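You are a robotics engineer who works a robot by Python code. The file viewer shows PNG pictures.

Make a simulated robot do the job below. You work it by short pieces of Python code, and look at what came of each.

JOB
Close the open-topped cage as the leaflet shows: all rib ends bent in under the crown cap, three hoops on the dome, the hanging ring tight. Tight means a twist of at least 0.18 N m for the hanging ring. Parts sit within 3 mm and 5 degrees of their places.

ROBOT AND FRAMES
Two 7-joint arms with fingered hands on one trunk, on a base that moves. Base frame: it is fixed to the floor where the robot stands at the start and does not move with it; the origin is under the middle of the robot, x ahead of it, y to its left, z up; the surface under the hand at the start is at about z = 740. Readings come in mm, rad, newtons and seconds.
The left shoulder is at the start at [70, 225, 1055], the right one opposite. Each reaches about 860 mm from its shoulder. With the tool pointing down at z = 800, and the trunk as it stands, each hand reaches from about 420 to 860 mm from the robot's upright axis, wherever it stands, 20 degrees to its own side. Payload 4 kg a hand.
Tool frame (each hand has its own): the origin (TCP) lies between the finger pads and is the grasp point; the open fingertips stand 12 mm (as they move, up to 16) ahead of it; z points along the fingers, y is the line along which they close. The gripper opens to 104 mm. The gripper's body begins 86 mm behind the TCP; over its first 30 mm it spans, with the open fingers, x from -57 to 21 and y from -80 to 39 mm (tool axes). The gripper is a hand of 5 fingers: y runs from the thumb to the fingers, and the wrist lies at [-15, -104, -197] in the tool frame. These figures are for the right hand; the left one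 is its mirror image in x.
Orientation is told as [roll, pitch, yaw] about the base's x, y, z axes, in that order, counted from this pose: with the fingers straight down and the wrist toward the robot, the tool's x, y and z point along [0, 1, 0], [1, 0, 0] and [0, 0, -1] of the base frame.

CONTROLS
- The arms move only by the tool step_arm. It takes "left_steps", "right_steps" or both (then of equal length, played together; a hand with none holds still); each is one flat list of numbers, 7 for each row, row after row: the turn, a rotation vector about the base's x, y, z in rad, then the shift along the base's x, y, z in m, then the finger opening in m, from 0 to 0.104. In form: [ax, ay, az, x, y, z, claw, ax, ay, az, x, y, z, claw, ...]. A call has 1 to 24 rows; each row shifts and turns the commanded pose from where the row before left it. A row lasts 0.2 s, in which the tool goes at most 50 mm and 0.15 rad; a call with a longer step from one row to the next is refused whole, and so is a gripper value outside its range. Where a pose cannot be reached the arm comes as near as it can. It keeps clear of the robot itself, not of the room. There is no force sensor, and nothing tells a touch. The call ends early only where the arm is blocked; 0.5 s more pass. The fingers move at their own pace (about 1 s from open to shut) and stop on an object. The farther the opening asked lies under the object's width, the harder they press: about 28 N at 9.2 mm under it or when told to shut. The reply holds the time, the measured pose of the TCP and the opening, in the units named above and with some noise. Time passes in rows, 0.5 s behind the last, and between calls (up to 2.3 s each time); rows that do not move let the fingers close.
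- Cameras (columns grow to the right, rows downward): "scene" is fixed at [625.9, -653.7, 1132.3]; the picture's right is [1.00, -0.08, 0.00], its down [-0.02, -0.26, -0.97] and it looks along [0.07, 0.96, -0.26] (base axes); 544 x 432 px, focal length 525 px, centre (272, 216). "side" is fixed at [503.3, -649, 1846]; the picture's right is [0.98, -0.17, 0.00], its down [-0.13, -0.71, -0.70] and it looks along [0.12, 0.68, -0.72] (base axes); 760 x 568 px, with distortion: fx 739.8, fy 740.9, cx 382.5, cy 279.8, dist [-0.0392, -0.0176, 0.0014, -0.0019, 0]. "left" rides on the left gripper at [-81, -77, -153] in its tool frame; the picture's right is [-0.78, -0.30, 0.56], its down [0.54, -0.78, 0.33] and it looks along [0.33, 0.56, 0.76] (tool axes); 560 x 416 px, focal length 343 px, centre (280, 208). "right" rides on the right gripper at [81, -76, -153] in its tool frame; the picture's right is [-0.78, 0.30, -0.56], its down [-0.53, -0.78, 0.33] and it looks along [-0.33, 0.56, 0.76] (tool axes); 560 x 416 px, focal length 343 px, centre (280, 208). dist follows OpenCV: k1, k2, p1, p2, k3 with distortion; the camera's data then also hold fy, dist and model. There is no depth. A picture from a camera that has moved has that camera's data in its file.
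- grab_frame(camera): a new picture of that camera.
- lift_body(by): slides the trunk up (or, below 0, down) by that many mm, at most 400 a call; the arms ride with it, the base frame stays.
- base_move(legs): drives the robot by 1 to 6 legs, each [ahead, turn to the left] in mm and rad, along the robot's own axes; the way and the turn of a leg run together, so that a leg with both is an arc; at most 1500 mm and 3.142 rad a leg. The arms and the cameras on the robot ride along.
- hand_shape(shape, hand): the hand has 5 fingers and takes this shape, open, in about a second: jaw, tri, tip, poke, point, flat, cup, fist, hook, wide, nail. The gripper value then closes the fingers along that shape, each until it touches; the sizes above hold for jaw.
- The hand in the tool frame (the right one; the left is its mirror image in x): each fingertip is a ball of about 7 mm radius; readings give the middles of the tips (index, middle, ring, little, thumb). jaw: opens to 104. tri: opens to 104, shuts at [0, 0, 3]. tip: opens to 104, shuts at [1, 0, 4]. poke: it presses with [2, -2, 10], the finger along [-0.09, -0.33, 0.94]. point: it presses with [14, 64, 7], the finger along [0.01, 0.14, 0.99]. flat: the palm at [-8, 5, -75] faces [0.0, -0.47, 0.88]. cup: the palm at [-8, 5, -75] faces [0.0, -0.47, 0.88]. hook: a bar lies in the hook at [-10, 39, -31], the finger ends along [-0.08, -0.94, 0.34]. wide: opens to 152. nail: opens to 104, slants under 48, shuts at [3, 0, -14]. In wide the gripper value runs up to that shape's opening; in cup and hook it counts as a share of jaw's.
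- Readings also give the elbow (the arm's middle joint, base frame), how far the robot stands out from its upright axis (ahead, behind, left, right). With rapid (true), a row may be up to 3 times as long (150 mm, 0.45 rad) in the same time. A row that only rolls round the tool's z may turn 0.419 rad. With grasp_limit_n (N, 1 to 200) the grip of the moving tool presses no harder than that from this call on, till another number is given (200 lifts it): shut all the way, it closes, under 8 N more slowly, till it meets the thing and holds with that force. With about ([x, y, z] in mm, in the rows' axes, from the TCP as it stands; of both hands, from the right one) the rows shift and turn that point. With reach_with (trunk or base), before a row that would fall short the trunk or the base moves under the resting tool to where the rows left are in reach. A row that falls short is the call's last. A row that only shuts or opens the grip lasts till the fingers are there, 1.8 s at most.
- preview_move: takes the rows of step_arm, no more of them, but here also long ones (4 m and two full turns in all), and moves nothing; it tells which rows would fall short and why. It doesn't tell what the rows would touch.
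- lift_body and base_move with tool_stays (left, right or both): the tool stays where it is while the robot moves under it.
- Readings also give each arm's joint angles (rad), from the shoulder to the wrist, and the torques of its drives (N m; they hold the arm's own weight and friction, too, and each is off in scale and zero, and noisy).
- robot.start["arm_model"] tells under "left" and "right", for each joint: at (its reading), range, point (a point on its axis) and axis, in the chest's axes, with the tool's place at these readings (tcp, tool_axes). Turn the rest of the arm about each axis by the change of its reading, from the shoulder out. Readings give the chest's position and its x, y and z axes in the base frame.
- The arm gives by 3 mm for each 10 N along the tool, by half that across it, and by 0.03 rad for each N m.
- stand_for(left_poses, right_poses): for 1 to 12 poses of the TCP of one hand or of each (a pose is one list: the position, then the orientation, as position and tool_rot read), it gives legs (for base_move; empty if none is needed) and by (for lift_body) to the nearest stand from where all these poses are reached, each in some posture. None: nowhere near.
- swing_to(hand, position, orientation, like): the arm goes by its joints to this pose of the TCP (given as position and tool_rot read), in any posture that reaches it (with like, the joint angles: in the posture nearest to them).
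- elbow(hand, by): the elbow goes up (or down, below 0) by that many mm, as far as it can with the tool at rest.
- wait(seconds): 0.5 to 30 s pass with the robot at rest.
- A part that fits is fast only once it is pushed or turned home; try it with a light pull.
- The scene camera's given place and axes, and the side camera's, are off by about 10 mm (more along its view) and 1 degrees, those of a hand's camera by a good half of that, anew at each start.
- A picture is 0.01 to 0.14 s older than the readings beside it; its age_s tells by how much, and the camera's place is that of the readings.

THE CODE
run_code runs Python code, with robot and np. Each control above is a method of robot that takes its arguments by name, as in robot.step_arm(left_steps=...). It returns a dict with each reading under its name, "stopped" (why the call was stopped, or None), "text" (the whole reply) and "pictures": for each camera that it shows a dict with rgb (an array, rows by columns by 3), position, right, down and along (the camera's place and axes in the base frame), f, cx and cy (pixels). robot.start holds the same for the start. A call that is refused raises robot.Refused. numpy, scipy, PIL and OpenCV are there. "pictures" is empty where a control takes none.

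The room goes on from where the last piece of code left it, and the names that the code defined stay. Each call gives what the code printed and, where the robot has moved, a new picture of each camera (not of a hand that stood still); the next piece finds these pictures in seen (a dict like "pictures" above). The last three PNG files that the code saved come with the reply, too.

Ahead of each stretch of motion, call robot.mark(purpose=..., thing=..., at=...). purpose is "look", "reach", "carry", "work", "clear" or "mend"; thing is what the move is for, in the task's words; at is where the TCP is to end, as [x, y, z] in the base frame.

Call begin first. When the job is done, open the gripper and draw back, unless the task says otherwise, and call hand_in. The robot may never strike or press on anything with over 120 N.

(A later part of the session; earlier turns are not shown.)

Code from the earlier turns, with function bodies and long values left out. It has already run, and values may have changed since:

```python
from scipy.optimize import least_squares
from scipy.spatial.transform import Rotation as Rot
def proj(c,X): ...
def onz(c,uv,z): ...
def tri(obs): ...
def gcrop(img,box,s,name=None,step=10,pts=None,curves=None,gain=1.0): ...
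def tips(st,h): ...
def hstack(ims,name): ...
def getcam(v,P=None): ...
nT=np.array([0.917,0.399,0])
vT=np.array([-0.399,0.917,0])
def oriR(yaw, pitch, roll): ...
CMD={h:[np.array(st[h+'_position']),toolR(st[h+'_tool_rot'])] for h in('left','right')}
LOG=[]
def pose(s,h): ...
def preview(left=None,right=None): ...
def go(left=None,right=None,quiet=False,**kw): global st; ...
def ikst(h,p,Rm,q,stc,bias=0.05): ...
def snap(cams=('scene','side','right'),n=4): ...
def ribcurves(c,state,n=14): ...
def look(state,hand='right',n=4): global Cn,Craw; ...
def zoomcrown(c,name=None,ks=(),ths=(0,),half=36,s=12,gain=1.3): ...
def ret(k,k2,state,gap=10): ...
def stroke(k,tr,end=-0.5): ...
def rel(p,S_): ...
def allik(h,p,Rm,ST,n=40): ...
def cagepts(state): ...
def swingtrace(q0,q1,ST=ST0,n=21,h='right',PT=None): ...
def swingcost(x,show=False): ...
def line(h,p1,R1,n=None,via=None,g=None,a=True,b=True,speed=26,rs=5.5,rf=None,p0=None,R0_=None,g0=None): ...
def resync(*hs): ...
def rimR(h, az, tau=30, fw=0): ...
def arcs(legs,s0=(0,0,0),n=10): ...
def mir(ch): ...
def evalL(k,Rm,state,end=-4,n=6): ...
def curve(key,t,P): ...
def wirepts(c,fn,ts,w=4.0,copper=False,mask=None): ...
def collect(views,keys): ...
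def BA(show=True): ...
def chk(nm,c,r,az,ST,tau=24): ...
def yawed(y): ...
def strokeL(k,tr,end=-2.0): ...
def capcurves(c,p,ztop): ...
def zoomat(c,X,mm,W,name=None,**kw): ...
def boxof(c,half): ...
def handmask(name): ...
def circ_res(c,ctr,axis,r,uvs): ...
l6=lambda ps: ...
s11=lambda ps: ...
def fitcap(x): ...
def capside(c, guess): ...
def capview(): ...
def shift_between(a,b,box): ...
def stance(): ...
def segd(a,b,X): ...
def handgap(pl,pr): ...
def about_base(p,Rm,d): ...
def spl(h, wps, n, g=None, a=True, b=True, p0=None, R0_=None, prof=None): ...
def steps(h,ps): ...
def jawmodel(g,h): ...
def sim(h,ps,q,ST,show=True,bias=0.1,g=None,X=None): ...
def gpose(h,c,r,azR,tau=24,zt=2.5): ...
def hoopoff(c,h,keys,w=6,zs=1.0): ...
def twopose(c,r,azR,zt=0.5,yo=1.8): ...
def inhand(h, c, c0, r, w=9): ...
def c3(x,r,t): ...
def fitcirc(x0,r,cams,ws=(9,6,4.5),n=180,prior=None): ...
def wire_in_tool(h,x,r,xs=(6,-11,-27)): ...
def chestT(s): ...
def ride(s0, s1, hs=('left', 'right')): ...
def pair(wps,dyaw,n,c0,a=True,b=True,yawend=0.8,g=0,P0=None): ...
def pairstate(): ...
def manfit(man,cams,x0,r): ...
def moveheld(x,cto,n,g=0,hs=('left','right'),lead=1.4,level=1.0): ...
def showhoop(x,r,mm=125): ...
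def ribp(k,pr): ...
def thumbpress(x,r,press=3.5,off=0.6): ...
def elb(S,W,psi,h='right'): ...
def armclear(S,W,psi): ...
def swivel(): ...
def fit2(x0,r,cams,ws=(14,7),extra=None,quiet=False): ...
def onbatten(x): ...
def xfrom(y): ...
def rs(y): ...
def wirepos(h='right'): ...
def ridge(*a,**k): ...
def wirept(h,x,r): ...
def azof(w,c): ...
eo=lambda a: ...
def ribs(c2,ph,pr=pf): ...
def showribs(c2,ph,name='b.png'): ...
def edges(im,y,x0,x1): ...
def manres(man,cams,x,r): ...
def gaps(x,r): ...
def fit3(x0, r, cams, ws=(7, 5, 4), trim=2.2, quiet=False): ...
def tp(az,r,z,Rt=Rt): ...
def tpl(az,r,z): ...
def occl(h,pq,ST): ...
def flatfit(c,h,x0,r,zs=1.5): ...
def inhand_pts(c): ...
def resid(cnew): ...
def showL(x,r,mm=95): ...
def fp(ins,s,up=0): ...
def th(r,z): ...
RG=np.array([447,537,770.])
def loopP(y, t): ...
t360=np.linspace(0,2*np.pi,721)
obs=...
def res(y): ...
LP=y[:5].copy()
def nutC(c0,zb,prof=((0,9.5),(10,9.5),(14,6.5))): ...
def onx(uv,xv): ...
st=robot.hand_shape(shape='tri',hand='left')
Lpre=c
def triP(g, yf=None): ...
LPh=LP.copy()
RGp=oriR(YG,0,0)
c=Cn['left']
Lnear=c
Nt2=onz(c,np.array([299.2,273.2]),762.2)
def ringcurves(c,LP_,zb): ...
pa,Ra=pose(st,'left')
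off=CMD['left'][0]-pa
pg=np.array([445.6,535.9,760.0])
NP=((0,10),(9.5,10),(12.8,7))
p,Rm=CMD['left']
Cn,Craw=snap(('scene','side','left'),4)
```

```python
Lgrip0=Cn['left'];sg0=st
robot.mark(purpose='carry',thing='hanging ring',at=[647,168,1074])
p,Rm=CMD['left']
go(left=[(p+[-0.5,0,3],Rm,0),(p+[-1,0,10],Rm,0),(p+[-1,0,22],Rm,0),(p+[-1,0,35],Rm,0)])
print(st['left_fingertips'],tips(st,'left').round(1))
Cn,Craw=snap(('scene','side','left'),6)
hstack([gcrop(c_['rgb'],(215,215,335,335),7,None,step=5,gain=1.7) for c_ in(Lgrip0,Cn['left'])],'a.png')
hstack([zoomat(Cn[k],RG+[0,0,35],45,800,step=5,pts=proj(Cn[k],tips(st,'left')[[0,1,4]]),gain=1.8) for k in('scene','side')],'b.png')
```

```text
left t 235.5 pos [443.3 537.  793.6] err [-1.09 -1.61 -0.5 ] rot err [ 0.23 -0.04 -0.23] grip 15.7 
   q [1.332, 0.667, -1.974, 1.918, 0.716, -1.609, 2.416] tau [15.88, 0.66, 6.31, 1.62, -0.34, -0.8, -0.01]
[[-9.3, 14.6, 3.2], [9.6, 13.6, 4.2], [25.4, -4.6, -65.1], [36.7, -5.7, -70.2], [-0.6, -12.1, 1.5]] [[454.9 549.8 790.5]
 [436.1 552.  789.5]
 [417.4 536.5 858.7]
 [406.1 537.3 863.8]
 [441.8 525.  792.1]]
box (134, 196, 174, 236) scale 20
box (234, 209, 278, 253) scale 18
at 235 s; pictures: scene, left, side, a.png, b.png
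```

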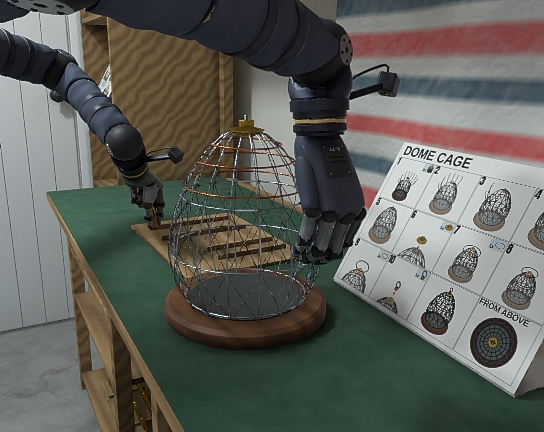

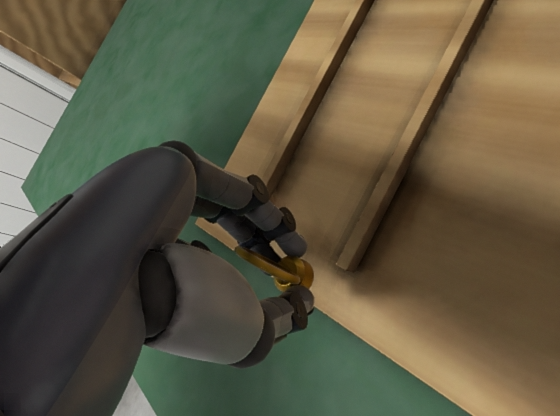

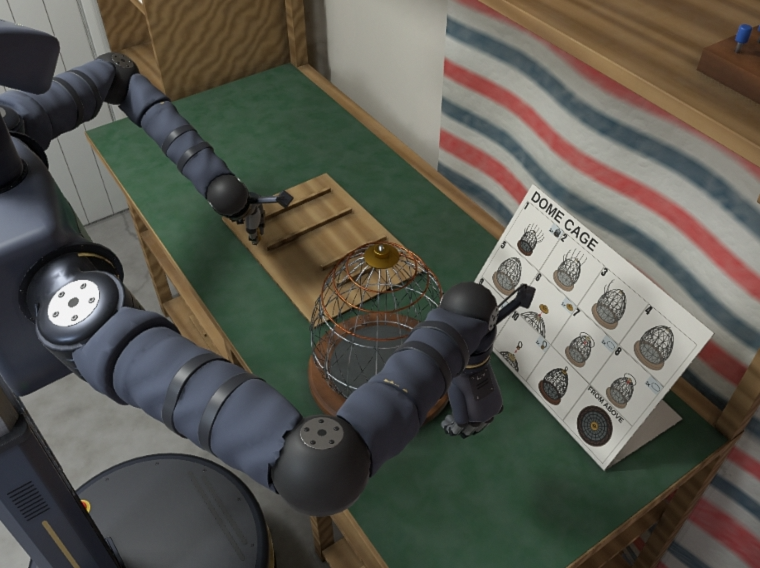

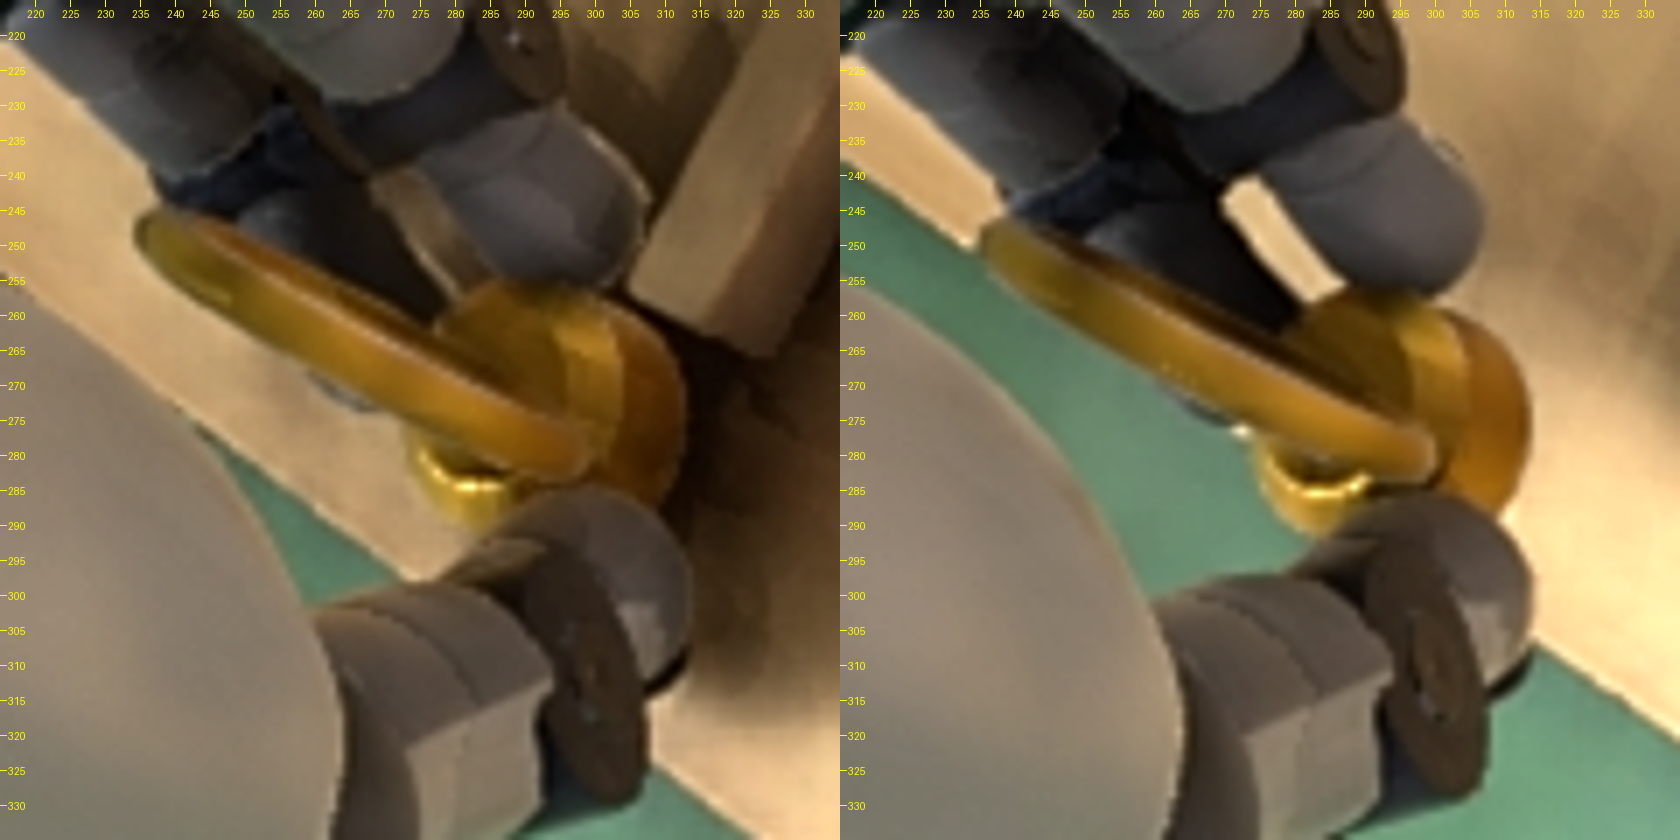

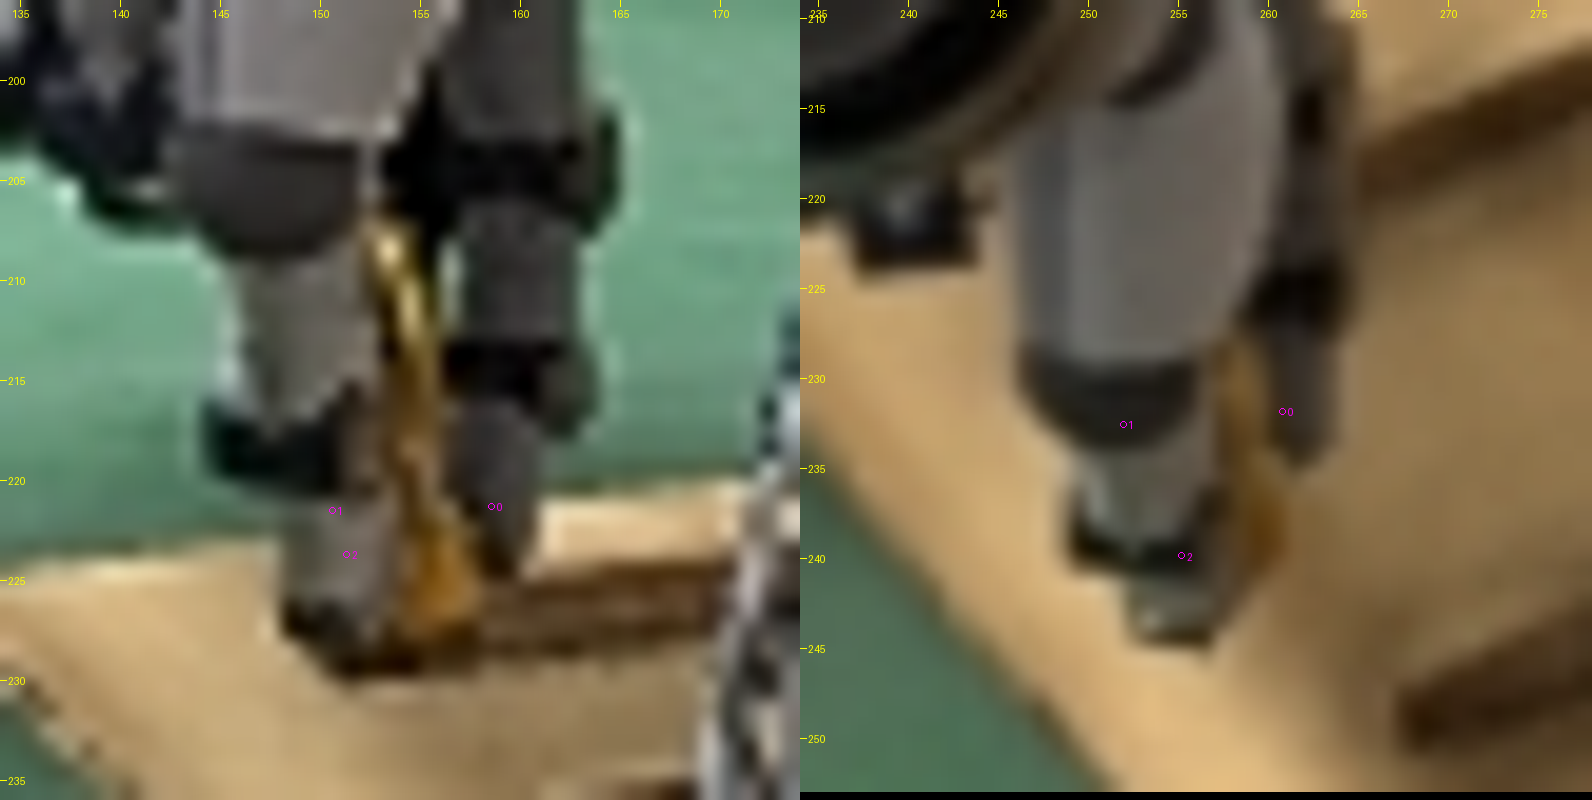

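```python
Lg1=Cn['left'];sg1=st
STUD=np.array([647.3,168.2,1069.0])
q=np.array(st['left_joint angles']);ST=stance()
for Y0 in(70,55):
    Rh=oriR(Y0,0,0);ph=STUD+[0,0,13+14]-Rh@np.array([0,2,0])
    w=[(np.array([470,490,960.]),None),(np.array([560,330,1110.]),None),(np.array([628,200,1122.]),Rh),(ph,Rh)]
    ps=spl('left',w,20,g=0)
    o=sim('left',ps,q,ST,show=False,g=16)
    qq=o[-1][0]
    rot=[(STUD+[0,0,7]-oriR(a,0,0)@np.array([0,2,0]),oriR(a,0,0),16) for a in np.arange(Y0,Y0-230,-20)]
    o=sim('left',rot,qq,ST,g=16)
    print([round(handgap(r_,CMD['right'])) for r_ in rot])
    print(preview(left=ps))
```

```text
left maxerr 72 min margin 0.0 hand [174, 176, 179, 179, 181, 186, 187, 189, 188, 185, 167, 147, 128, 110, 93, 74, 56, 40, 28, 20] arm 198 q end [ 1.94 -0.4  -1.71  0.87  1.46 -1.87  2.06] elb [ 391.  352. 1303.]
0 [ 647.  166. 1076.] e 70 m 0.0 q [ 1.88 -0.4  -1.71  0.89  1.41 -1.86  2.09] hand 4 arm 176 elb [ 395.  354. 1288.]
1 [ 646.  167. 1076.] e 1 m 0.0 q [ 1.91 -0.4  -1.7   1.13  1.35 -1.69  1.9 ] hand 3 arm 183 elb [ 393.  353. 1295.]
2 [ 646.  167. 1076.] e 0 m 0.13 q [ 1.91 -0.28 -1.69  1.32  1.29 -1.51  1.68] hand 3 arm 183 elb [ 390.  394. 1301.]
3 [ 645.  168. 1076.] e 0 m 0.24 q [ 1.88 -0.16 -1.67  1.44  1.26 -1.32  1.4 ] hand 3 arm 182 elb [ 384.  432. 1297.]
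4 [ 645.  169. 1076.] e 0 m 0.34 q [ 1.83 -0.07 -1.63  1.48  1.3  -1.14  1.03] hand 3 arm 182 elb [ 379.  464. 1284.]
5 [ 646.  169. 1076.] e 0 m 0.39 q [ 1.77 -0.01 -1.58  1.44  1.44 -1.02  0.56] hand 3 arm 182 elb [ 377.  483. 1264.]
6 [ 646.  170. 1076.] e 0 m 0.39 q [ 1.69 -0.01 -1.49  1.33  1.66 -1.03  0.02] hand 4 arm 182 elb [ 380.  486. 1240.]
7 [ 647.  170. 1076.] e 0 m 0.33 q [ 1.62 -0.07 -1.4   1.14  1.84 -1.17 -0.5 ] hand 4 arm 181 elb [ 389.  468. 1220.]
8 [ 647.  170. 1076.] e 0 m 0.21 q [ 1.6  -0.19 -1.33  0.88  1.97 -1.4  -0.97] hand 4 arm 181 elb [ 400.  430. 1214.]
9 [ 648.  170. 1076.] e 0 m 0.0 q [ 1.66 -0.4  -1.35  0.45  2.08 -1.67 -1.45] hand 4 arm 176 elb [ 406.  360. 1229.]
10 [ 649.  170. 1076.] e 73 m 0.0 q [ 1.71 -0.4  -1.37  0.03  2.07 -1.95 -1.91] hand 5 arm 239 elb [ 404.  359. 1245.]
11 [ 649.  169. 1076.] e 119 m 0.0 q [ 1.73 -0.4  -1.44  0.03  2.07 -2.01 -2.19] hand 4 arm 244 elb [ 404.  358. 1249.]
[75, 77, 99, 132, 157, 144, 135, 128, 125, 120, 125, 130]
left hand would fall short: row 17, 18, 19, 20 (row 17: the arm would meet the robot's body; short by 9.0 mm and 0.0 rad; no clear posture reaches the last pose from here; it does with the tool turned by [-0.244, -0.105, 0.0] rad about the base axes; with reach_with the robot looks for a place from which the rows are in reach)
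left maxerr 20 min margin 0.0 hand [174, 176, 179, 179, 181, 185, 186, 188, 188, 186, 168, 148, 130, 112, 96, 77, 59, 42, 29, 20] arm 199 q end [ 1.97 -0.4  -1.71  1.05  1.44 -1.73  1.92] elb [ 388.  350. 1312.]
0 [ 646.  167. 1076.] e 19 m 0.0 q [ 1.91 -0.4  -1.71  1.07  1.39 -1.73  1.95] hand 3 arm 180 elb [ 393.  353. 1297.]
1 [ 646.  167. 1076.] e 0 m 0.09 q [ 1.92 -0.31 -1.7   1.28  1.32 -1.55  1.74] hand 3 arm 183 elb [ 390.  383. 1303.]
2 [ 645.  168. 1076.] e 0 m 0.21 q [ 1.9  -0.19 -1.68  1.41  1.27 -1.36  1.48] hand 3 arm 182 elb [ 385.  423. 1302.]
3 [ 645.  168. 1076.] e 0 m 0.31 q [ 1.86 -0.09 -1.65  1.48  1.29 -1.17  1.13] hand 3 arm 182 elb [ 380.  457. 1290.]
4 [ 645.  169. 1076.] e 0 m 0.38 q [ 1.79 -0.02 -1.6   1.46  1.4  -1.03  0.69] hand 3 arm 182 elb [ 377.  480. 1272.]
5 [ 646.  170. 1076.] e 0 m 0.4 q [ 1.71 -0.   -1.52  1.36  1.61 -1.01  0.15] hand 4 arm 182 elb [ 379.  487. 1248.]
6 [ 646.  170. 1076.] e 0 m 0.35 q [ 1.64 -0.05 -1.43  1.2   1.81 -1.12 -0.38] hand 3 arm 181 elb [ 386.  474. 1225.]
7 [ 647.  170. 1076.] e 0 m 0.25 q [ 1.6  -0.15 -1.35  0.95  1.95 -1.33 -0.85] hand 4 arm 181 elb [ 397.  442. 1215.]
8 [ 648.  170. 1076.] e 0 m 0.07 q [ 1.64 -0.33 -1.34  0.59  2.06 -1.59 -1.32] hand 4 arm 179 elb [ 406.  384. 1224.]
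9 [ 648.  170. 1076.] e 41 m 0.0 q [ 1.71 -0.4  -1.34  0.03  2.05 -1.91 -1.84] hand 4 arm 238 elb [ 404.  359. 1245.]
10 [ 649.  169. 1076.] e 113 m 0.0 q [ 1.72 -0.4  -1.4   0.03  2.05 -2.01 -2.11] hand 4 arm 242 elb [ 404.  358. 1248.]
11 [ 649.  169. 1076.] e 137 m 0.0 q [ 1.75 -0.4  -1.52  0.03  2.05 -2.01 -2.42] hand 5 arm 250 elb [ 403.  358. 1253.]
[75, 92, 123, 159, 147, 137, 130, 127, 120, 123, 130, 132]
left hand would fall short: row 19, 20 (row 19: the arm would meet the robot's body; short by 18.0 mm and 0.0 rad; no clear posture reaches the last pose from here; it does with the tool turned by [-0.157, -0.209, 0.0] rad about the base axes; with reach_with the robot looks for a place from which the rows are in reach)
at 235 s; pictures: scene, side
```

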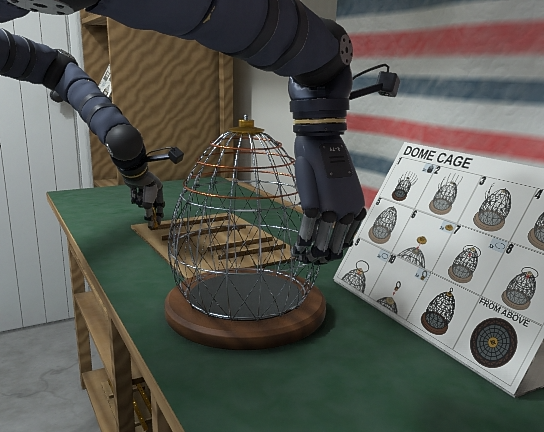

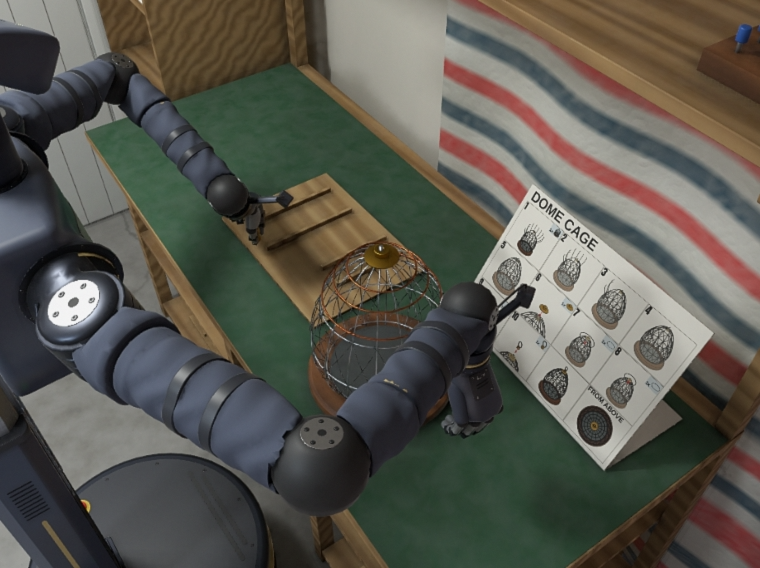

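```python
print(stance(),st['robot x, y, heading'],st['stands out'])
bx,by,bh=st['robot x, y, heading'];S0=stance()
def stn(dh,dz,fw=0):
    d=np.array([S0[0]-bx,S0[1]-by]);c_,s_=np.cos(dh),np.sin(dh);d=np.array([c_*d[0]-s_*d[1],s_*d[0]+c_*d[1]])
    hd=S0[2]+dh;return (bx+d[0]+fw*np.cos(hd),by+d[1]+fw*np.sin(hd),hd,S0[3]+dz)
def stroke(S,ymid=-30,step=15,mm=0.12):
    P=lambda a:(STUD+[0,0,7]-oriR(a,0,0)@np.array([0,2,0]),oriR(a,0,0))
    q=np.array([1.7,0.3,-1.55,1.7,1.5,-1.1,0.3])
    for k in range(4):q,e1,e2,m=ikst('left',*P(ymid),q,S,0.1)
    out=[]
    for sg in(1,-1):
        qq=q.copy();a=ymid
        while abs(a-ymid)<220:
            q2,e1,e2,m=ikst('left',*P(a+sg*step),qq,S,0.1)
            if e1>1 or m.min()<mm or np.abs(q2-qq).max()>0.8:break
            qq=q2;a+=sg*step
        out+=[a,int(np.argmin(m))+1]
    return out
for dh in(0,-0.3,-0.5,-0.7,-0.9):
    print(dh,[(dz,stroke(stn(dh,dz))) for dz in(0,100,200)])
```

```text
(113.7, 128.3, 0.4588178088922329, 1199.6) [115.5, 133.6, 0.463] [517.0, 270.0, 488.0, 606.0]
0 [(0, [30, 2, -90, 2]), (100, [30, 2, -90, 2]), (200, [30, 2, -90, 2])]
-0.3 [(0, [90, 6, -135, 6]), (100, [90, 2, -150, 6]), (200, [90, 2, -150, 6])]
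-0.5 [(0, [105, 7, -150, 6]), (100, [90, 7, -165, 6]), (200, [90, 7, -195, 6])]
-0.7 [(0, [90, 7, -165, 6]), (100, [75, 7, -195, 6]), (200, [75, 7, -225, 7])]
-0.9 [(0, [75, 7, -165, 6]), (100, [60, 7, -225, 7]), (200, [60, 7, -225, 7])]
at 235 s; pictures: none, as the robot has not moved
```

```python
def back(P,dh,dz):
    Rz=Rot.from_euler('z',-dh).as_matrix();b=np.array([bx,by,0]);return (b+Rz@(P[0]-b)-[0,0,dz],Rz@P[1])+tuple(P[2:])
PS=lambda a,dz=7:(STUD+[0,0,dz]-oriR(a,0,0)@np.array([0,2,0]),oriR(a,0,0),0)
for dh,dz in((-0.55,200),(-0.6,150)):
    S1=stn(dh,dz);q=np.array(st['left_joint angles'])
    p1=CMD['left'][0]+[0,0,1118-794-dz]
    seq=[(p1,CMD['left'][1],0),back(PS(80,30),dh,dz)]+[back(PS(a),dh,dz) for a in range(80,-221,-20)]
    print(dh,dz,preview(left=seq))
    q=sim('left',seq[:2],q,S0,show=False,g=16)[-1][0]
    o=sim('left',[PS(a) for a in range(80,-221,-20)],q,S1,g=16)
print(st['right_elbow'])
```

```text
-0.55 200 every row is in reach
left maxerr 0 min margin 0.23 hand [214, 97] arm 93 q end [ 1.65  0.12 -2.01  1.43  1.48 -1.76  2.77] elb [ 362.  526. 1218.]
0 [ 647.  166. 1076.] e 0 m 0.23 q [ 1.61  0.11 -2.04  1.4   1.46 -1.73  2.78] hand 4 arm 183 elb [ 532.  335. 1405.]
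1 [ 646.  166. 1076.] e 0 m 0.38 q [ 1.65  0.16 -2.07  1.58  1.29 -1.62  2.59] hand 4 arm 183 elb [ 531.  354. 1417.]
2 [ 646.  167. 1076.] e 0 m 0.44 q [ 1.62  0.28 -2.02  1.73  1.05 -1.57  2.35] hand 3 arm 183 elb [ 529.  391. 1406.]
3 [ 645.  168. 1076.] e 0 m 0.54 q [ 1.56  0.41 -1.96  1.86  0.84 -1.46  2.06] hand 3 arm 183 elb [ 520.  433. 1390.]
4 [ 645.  168. 1076.] e 0 m 0.58 q [ 1.5   0.54 -1.9   1.93  0.7  -1.29  1.72] hand 3 arm 182 elb [ 505.  475. 1373.]
5 [ 645.  169. 1076.] e 0 m 0.57 q [ 1.45  0.66 -1.83  1.94  0.7  -1.05  1.33] hand 3 arm 182 elb [ 487.  509. 1362.]
6 [ 646.  169. 1076.] e 0 m 0.62 q [ 1.44  0.73 -1.8   1.89  0.88 -0.8   0.85] hand 3 arm 182 elb [ 475.  529. 1360.]
7 [ 646.  170. 1076.] e 0 m 0.73 q [ 1.45  0.74 -1.8   1.79  1.29 -0.65  0.19] hand 3 arm 181 elb [ 473.  533. 1364.]
8 [ 647.  170. 1076.] e 0 m 0.87 q [ 1.38  0.72 -1.69  1.64  1.72 -0.75 -0.52] hand 4 arm 181 elb [ 475.  526. 1347.]
9 [ 648.  170. 1076.] e 0 m 0.96 q [ 1.29  0.64 -1.54  1.47  1.9  -1.01 -1.01] hand 4 arm 181 elb [ 482.  504. 1325.]
10 [ 648.  170. 1076.] e 0 m 0.75 q [ 1.29  0.53 -1.51  1.29  2.   -1.26 -1.39] hand 4 arm 181 elb [ 497.  471. 1320.]
11 [ 649.  169. 1076.] e 0 m 0.51 q [ 1.31  0.41 -1.51  1.11  2.03 -1.5  -1.72] hand 4 arm 181 elb [ 511.  431. 1322.]
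12 [ 649.  169. 1076.] e 0 m 0.32 q [ 1.35  0.28 -1.57  0.95  2.01 -1.69 -2.03] hand 4 arm 179 elb [ 521.  390. 1329.]
13 [ 649.  168. 1076.] e 0 m 0.21 q [ 1.42  0.17 -1.73  0.85  2.03 -1.79 -2.36] hand 4 arm 178 elb [ 528.  353. 1347.]
14 [ 649.  168. 1076.] e 0 m 0.15 q [ 1.46  0.08 -1.85  0.84  1.99 -1.86 -2.65] hand 4 arm 178 elb [ 529.  326. 1359.]
15 [ 649.  167. 1076.] e 0 m 0.1 q [ 1.5   0.05 -1.93  0.91  1.89 -1.87 -2.9 ] hand 4 arm 179 elb [ 529.  314. 1369.]
-0.6 150 every row is in reach
left maxerr 0 min margin 0.22 hand [239, 148] arm 144 q end [ 1.82  0.18 -2.08  1.52  1.64 -1.74  2.78] elb [ 345.  539. 1272.]
0 [ 647.  166. 1076.] e 0 m 0.21 q [ 1.79  0.16 -2.11  1.51  1.61 -1.7   2.8 ] hand 4 arm 183 elb [ 537.  334. 1410.]
1 [ 646.  166. 1076.] e 0 m 0.4 q [ 1.82  0.22 -2.12  1.68  1.43 -1.61  2.61] hand 4 arm 183 elb [ 535.  354. 1420.]
2 [ 646.  167. 1076.] e 0 m 0.44 q [ 1.78  0.34 -2.06  1.83  1.18 -1.57  2.37] hand 3 arm 183 elb [ 534.  391. 1406.]
3 [ 645.  168. 1076.] e 0 m 0.53 q [ 1.72  0.48 -1.99  1.95  0.97 -1.48  2.08] hand 3 arm 183 elb [ 527.  435. 1386.]
4 [ 645.  168. 1076.] e 0 m 0.49 q [ 1.65  0.62 -1.91  2.02  0.83 -1.32  1.73] hand 3 arm 182 elb [ 513.  479. 1364.]
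5 [ 645.  169. 1076.] e 0 m 0.48 q [ 1.58  0.75 -1.83  2.04  0.82 -1.1   1.32] hand 3 arm 182 elb [ 494.  515. 1347.]
6 [ 646.  169. 1076.] e 0 m 0.53 q [ 1.54  0.82 -1.78  1.99  0.98 -0.87  0.83] hand 3 arm 182 elb [ 480.  536. 1339.]
7 [ 646.  170. 1076.] e 0 m 0.63 q [ 1.52  0.85 -1.75  1.88  1.35 -0.74  0.21] hand 3 arm 181 elb [ 475.  542. 1335.]
8 [ 647.  170. 1076.] e 0 m 0.77 q [ 1.45  0.82 -1.64  1.74  1.73 -0.82 -0.45] hand 4 arm 181 elb [ 479.  535. 1320.]
9 [ 648.  170. 1076.] e 0 m 0.93 q [ 1.38  0.74 -1.53  1.57  1.94 -1.05 -0.93] hand 4 arm 181 elb [ 490.  514. 1302.]
10 [ 648.  170. 1076.] e 0 m 0.72 q [ 1.37  0.64 -1.49  1.4   2.04 -1.29 -1.3 ] hand 4 arm 181 elb [ 506.  483. 1297.]
11 [ 649.  169. 1076.] e 0 m 0.48 q [ 1.39  0.52 -1.5   1.24  2.07 -1.53 -1.62] hand 4 arm 181 elb [ 521.  446. 1297.]
12 [ 649.  169. 1076.] e 0 m 0.31 q [ 1.44  0.4  -1.59  1.1   2.1  -1.7  -1.94] hand 4 arm 178 elb [ 533.  408. 1310.]
13 [ 649.  168. 1076.] e 0 m 0.2 q [ 1.52  0.29 -1.76  1.01  2.13 -1.8  -2.27] hand 4 arm 177 elb [ 541.  372. 1331.]
14 [ 649.  168. 1076.] e 0 m 0.14 q [ 1.58  0.2  -1.89  1.    2.1  -1.87 -2.57] hand 4 arm 176 elb [ 542.  344. 1348.]
15 [ 649.  167. 1076.] e 0 m 0.12 q [ 1.63  0.15 -1.96  1.06  2.   -1.89 -2.84] hand 4 arm 177 elb [ 542.  328. 1360.]
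[509.7, -275.4, 1216.0]
at 235 s; pictures: scene, side
```

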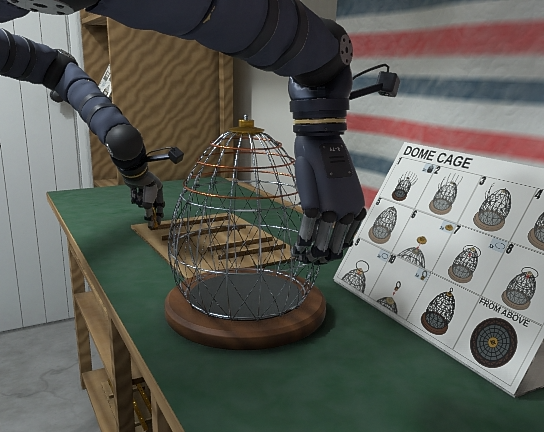

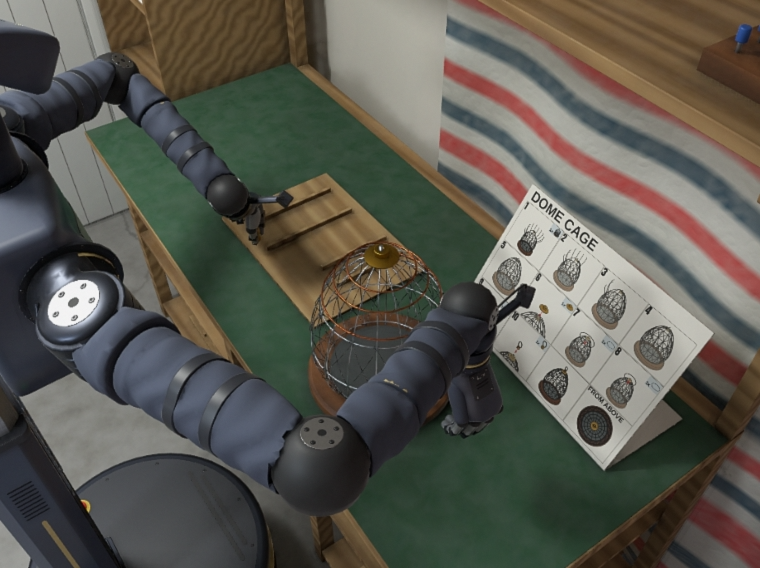

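```python
robot.mark(purpose='carry',thing='hanging ring',at=[647,166,1076])
p,Rm=CMD['left']
go(left=line('left',p+[0,0,146],Rm,n=6,g=0))
s0=st;st=robot.lift_body(by=180);LOG.append(st);ride(s0,st);print(st['left_position'],st['right_position'],st['left_grip_width'],st['stopped'])
if st['left_position'][2]>1105 and st['left_grip_width']>10:
    s0=st;st=robot.base_move(legs=[[0,-0.58]]);LOG.append(st);ride(s0,st);print(st['left_position'],st['right_position'],st['left_grip_width'],st['stopped'],st['robot x, y, heading'],stance())
print(st['left_fingertips'])
Cn,Craw=snap(('scene','side','left'),6)
hstack([gcrop(c_['rgb'],(215,215,335,335),7,None,step=5,gain=1.5) for c_ in(Lg1,Cn['left'])],'a.png')
hstack([zoomat(Cn[k],np.array(st['left_position'])+[0,0,10],45,800,step=5,pts=proj(Cn[k],tips(st,'left')[[0,1,4]]),gain=1.6) for k in('scene','side')],'b.png')
```

```text
left t 237.2 pos [443.8 537.9 940.4] err [-0.59 -0.71  0.3 ] rot err [ 0.21 -0.15 -0.23] grip 15.7 
   q [1.574, 0.761, -1.799, 2.117, 0.974, -1.819, 2.295] tau [15.55, 0.02, 6.4, 0.56, -0.39, -0.75, 0.06]
[445.0, 538.1, 1119.1] [729.7, -40.3, 1111.3] 16.7 None
[615.7, 287.2, 1118.6] [533.5, -350.4, 1111.0] 16.8 None [114.6, 126.8, -0.125] (115.2, 129.0, -0.12593020657988532, 1381.2)
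[[-9.3, 14.6, 3.2], [8.6, 14.1, 2.8], [25.1, -4.4, -66.1], [36.7, -5.7, -70.2], [-1.0, -14.1, 2.4]]
box (198, 46, 252, 100) scale 15
box (319, 141, 377, 199) scale 14
at 242 s; pictures: scene, right, left, side, a.png, b.png
```

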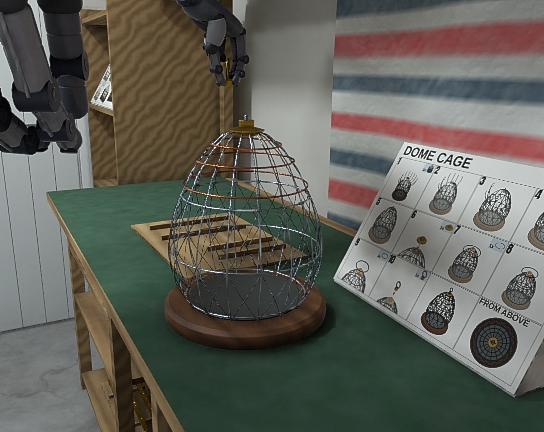

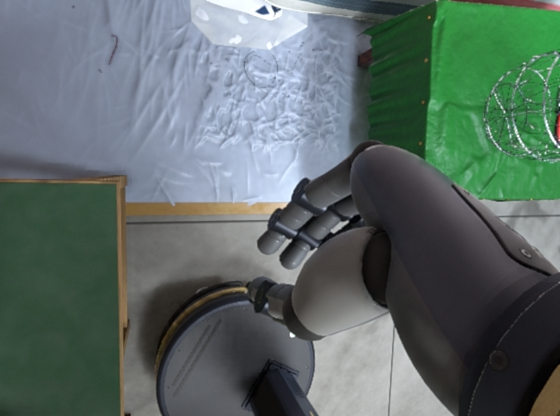

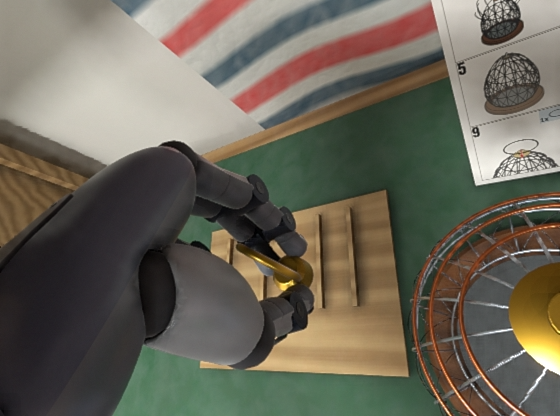

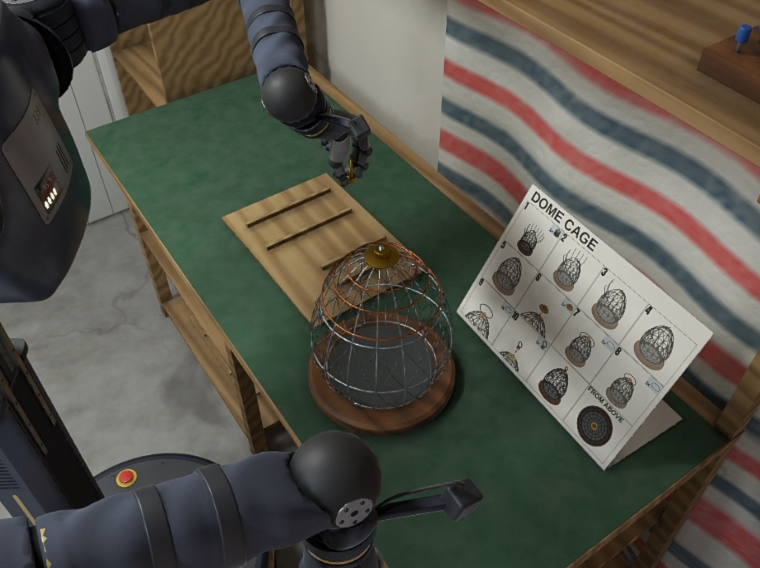

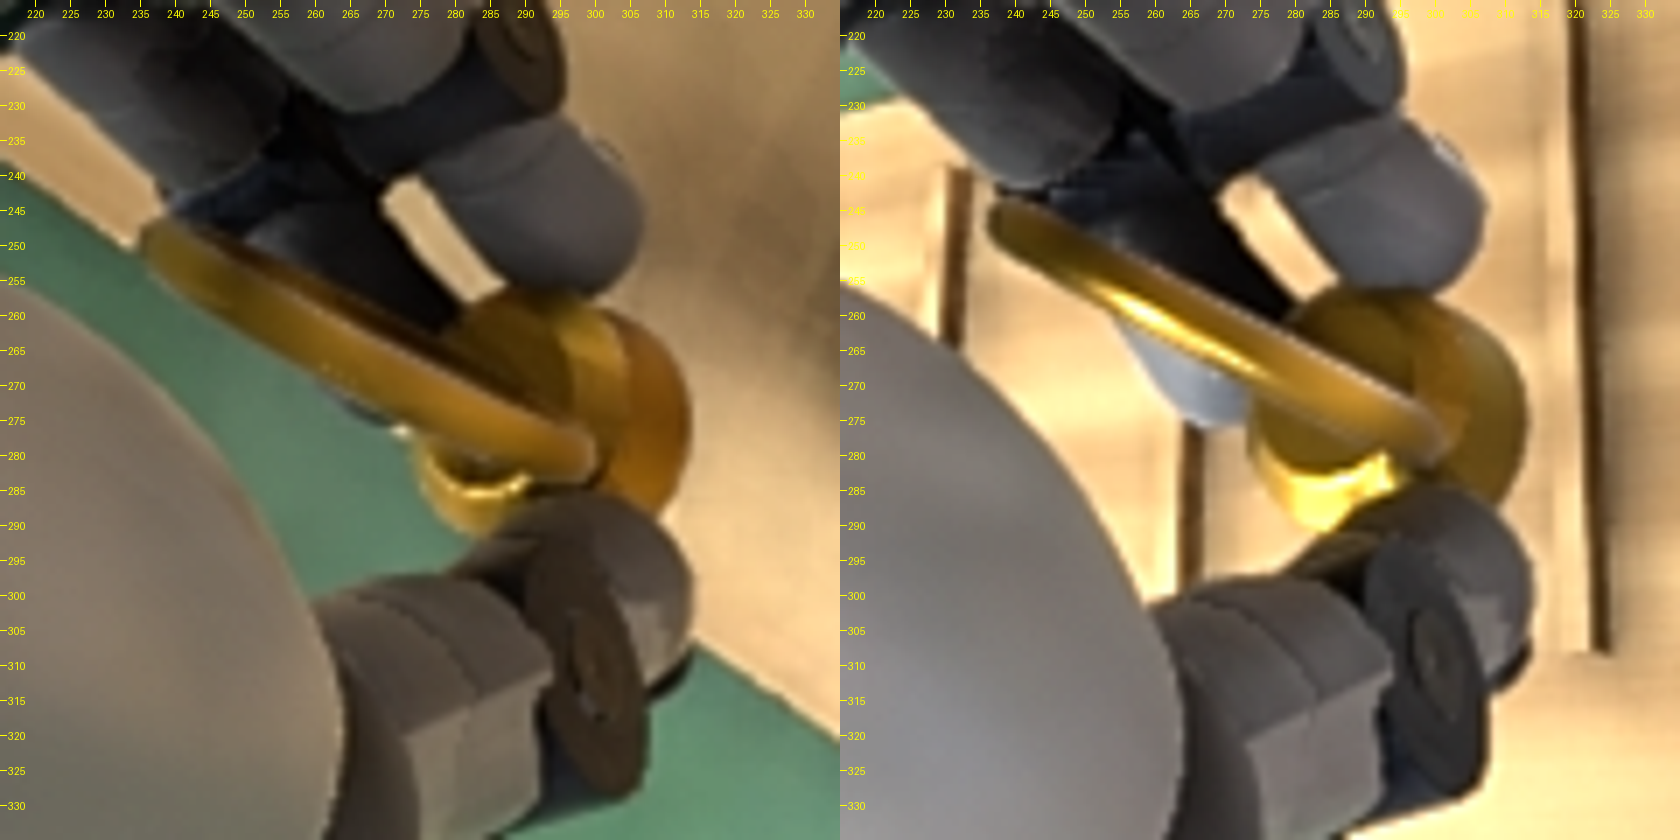

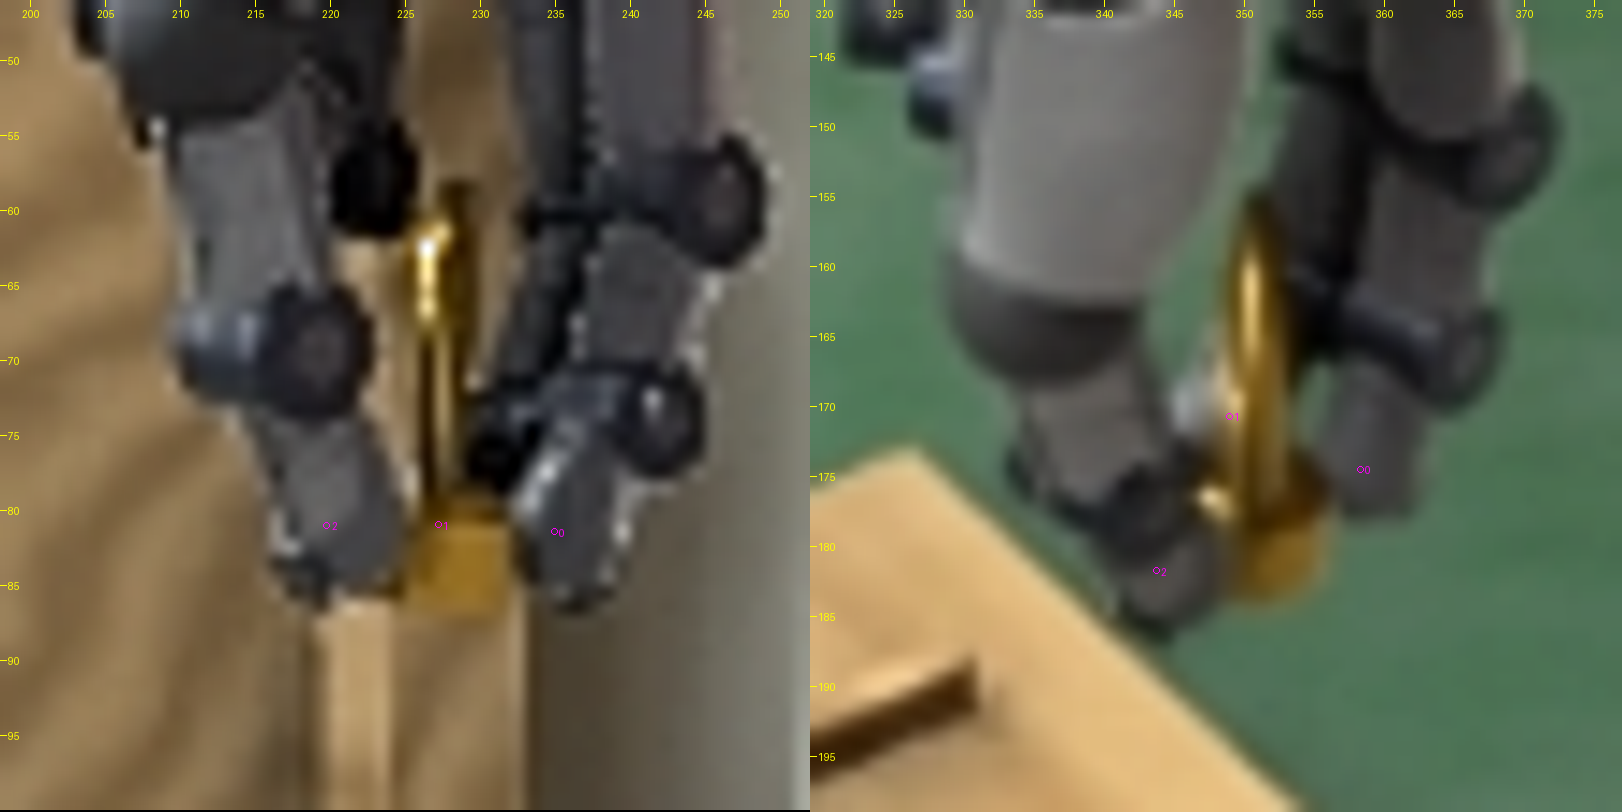

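```python
Lg2=Cn['left'];sg2=st;Cg2=dict(Cn)
def ringfeat(m,X,rv,az):
    # m: rn,hc,rt,ht,hl,R ; X: middle of the nut's underside
    Rm=Rot.from_rotvec([rv[0],rv[1],0]).as_matrix();t=np.linspace(0,2*np.pi,361);c_,s_=np.cos(t),np.sin(t);a=np.array([np.cos(az),np.sin(az),0])
    cr=lambda r,h:X+np.stack([r*c_,r*s_,0*t+h],1)@Rm.T
    lp=lambda r:X+(np.array([0,0,m[4]])+r*(np.outer(c_,a)+np.outer(s_,[0,0,1])))@Rm.T
    return {'b':cr(m[0],0),'c':cr(m[0],m[1]),'t':cr(m[2],m[3]),'l':lp(m[5]),'o':lp(m[5]+1.6)}
def pdist_(U,pts):
    o=[]
    for p in pts:
        a=U[:-1];d=U[1:]-a;t=np.clip(((p-a)*d).sum(1)/((d*d).sum(1)+1e-9),0,1);o.append(np.linalg.norm(a+d*t[:,None]-p,axis=1).min())
    return np.array(o)
def fres(F,c,ob,sh=0,sg=0.4):
    o=[]
    for k,pts in ob.items():
        if k=='tip':
            U=proj(c,F['o'])+sh
            for p,d in pts:d=np.array(d)/np.linalg.norm(d);o.append([((U@d).max()-np.array(p)@d)/sg])
        else:o.append(pdist_(proj(c,F[k])+sh,np.array(pts,float))/sg)
    return np.concatenate(o)
obN={'b':[(317.7,262),(323.2,267),(325,275.2),(323.2,285.6),(316.8,292.9),(309.5,294.8)],
'c':[(294.1,259.7),(303.2,256.8),(312.3,261.1),(316.4,270.6),(315.5,280.6),(287,280.6),(290,287.9),(297.7,292.6)],
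't':[(294.1,262.5),(300.5,260.9),(306.4,263.8),(297.7,286),(291.8,284.3)],
'l':[(253,255),(268,265.5),(285,273),(275,260),(309.5,281)],'tip':[((249.8,254),(-.9,-.4)),((313,283),(.9,.4))]}
obR={'l':obs['R12'],'b':[(337.3,382),(338.5,387.5),(349,365.2)],'c':[(344,390),(345.5,380),(350,397),(353,397.7)],'t':[(349,386),(352,380),(357,376),(366.5,385),(363,393),(353,396)]}
obP={'b':[(367.3,298),(365,307),(356,313.5)],'c':[(351,285),(362,297),(337.3,300),(341,308.5)],'t':[(348,288.7),(356.5,296)],'tip':[((313.4,284.5),(-.9,-.4))],'l':[(317,285.5)]}
def res(y):
    m=y[:6];F=ringfeat(m,y[6:9],(0,0),y[9])
    return np.r_[fres(F,Lnear,obN),fres(F,getcam('R12'),obR,y[10:12]),fres(F,Lpre,obP,y[12:14]),fres(F,Cn['scene'],{'l':obs['scene'],'b':[(154.5,241.6),(151.2,240.3),(159,240)]},y[14:16],.3),y[10:16]/1.0,(y[8]-748.6)/1]
s=least_squares(res,np.r_[9.7,9.5,6.8,13,30,16,446.5,537.3,748.6,np.radians(119),np.zeros(6)],loss='soft_l1');MR=s.x[:6].copy();print(s.x.round(2),np.degrees(s.x[9]),np.abs(s.fun).mean())
obL={'b':[(305,260),(311,266.4),(313.3,275),(311.4,284.3),(308.9,288.1)],'c':[(301.4,260.7),(304.7,269.3),(304.4,276.4),(273.3,277.9),(276.4,286.4),(283.6,291)],
't':[(294.3,258.6),(297.1,267.9),(280,282.1),(286.4,283)],'l':[(239.3,246.7),(259.3,257.6),(280.7,268.1),(299,277.9)],'tip':[((236.1,245.5),(-.89,-.46)),((302,279),(.89,.46))]}
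obS={'l':[(226.5,72.7),(228.5,72.7),(226.5,64),(228.7,62)],'b':[(228,87),(232,86.6)],'tip':[((228.3,58),(0,-1))]}
obD={'l':[(349.4,171),(352.2,171),(350.4,162)],'b':[(351.7,184),(355,182)],'c':[(356.2,175.5),(352,179.2)],'tip':[((350.9,154.8),(0,-1))]}
def fitring(cams,obl,y0):
    ks=list(obl)
    def res(y):
        F=ringfeat(MR,y[:3],y[3:5],y[5])
        return np.concatenate([fres(F,cams[k],obl[k],0 if k=='left' else y[6+2*i:8+2*i],0.4 if k=='left' else .3) for i,k in enumerate(ks)]+[y[6:]/0.8])
    s=least_squares(res,np.r_[y0,np.zeros(2*len(ks))],loss='soft_l1',x_scale=np.r_[1,1,1,.03,.03,.1,np.ones(2*len(ks))]);y=s.x
    print('ring',y[:3].round(1),'tilt',np.degrees(y[3:5]).round(1),'az',np.degrees(y[5]).round(1),y[6:].round(1),np.abs(s.fun).mean().round(2));return y
pa,Ra=pose(st,'left')
yr=fitring(Cn,{'scene':obS,'side':obD,'left':obL},np.r_[pa+Ra@[0,2,11],0,0,np.radians(86)])
ax=Rot.from_rotvec([yr[3],yr[4],0]).as_matrix()[:,2]
print('in tool',Ra.T@(yr[:3]-pa),Ra.T@ax,st['left_tool_rot'])
def showring(y,cams,mm=32,gain=1.5):
    F=ringfeat(MR,y[:3],y[3:5],y[5]);X=y[:3]+[0,0,14];ks=['scene','side','left']
    hstack([zoomat(cams[k],X,mm,640,step=5,gain=gain,curves=[proj(cams[k],F[j][::10])+(y[6+2*i:8+2*i] if len(y)>6 and k!='left' else 0) for j in 'bctl']) for i,k in enumerate(ks)],'a.png')
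showring(yr,Cn)
```

```text
[  9.8    9.78   7.07  12.66  29.35  16.07 446.12 537.93 749.29   2.06   0.94  -0.07  -0.28   1.3    0.01   0.82] 117.84109246157382 0.7652308596259072
ring [ 619.3  289.7 1110.3] tilt [2.4 4.3] az 85.3 [-0.8  1.9 -0.5  1.5  0.   0. ] 1.04
in tool [-0.87  4.26  8.28] [-0.08  0.02 -1.  ] [0.0, -0.002, 0.816]
box (208, 57, 246, 95) scale 17
box (329, 150, 371, 192) scale 15
box (220, 209, 344, 333) scale 5
at 242 s; pictures: a.png
```

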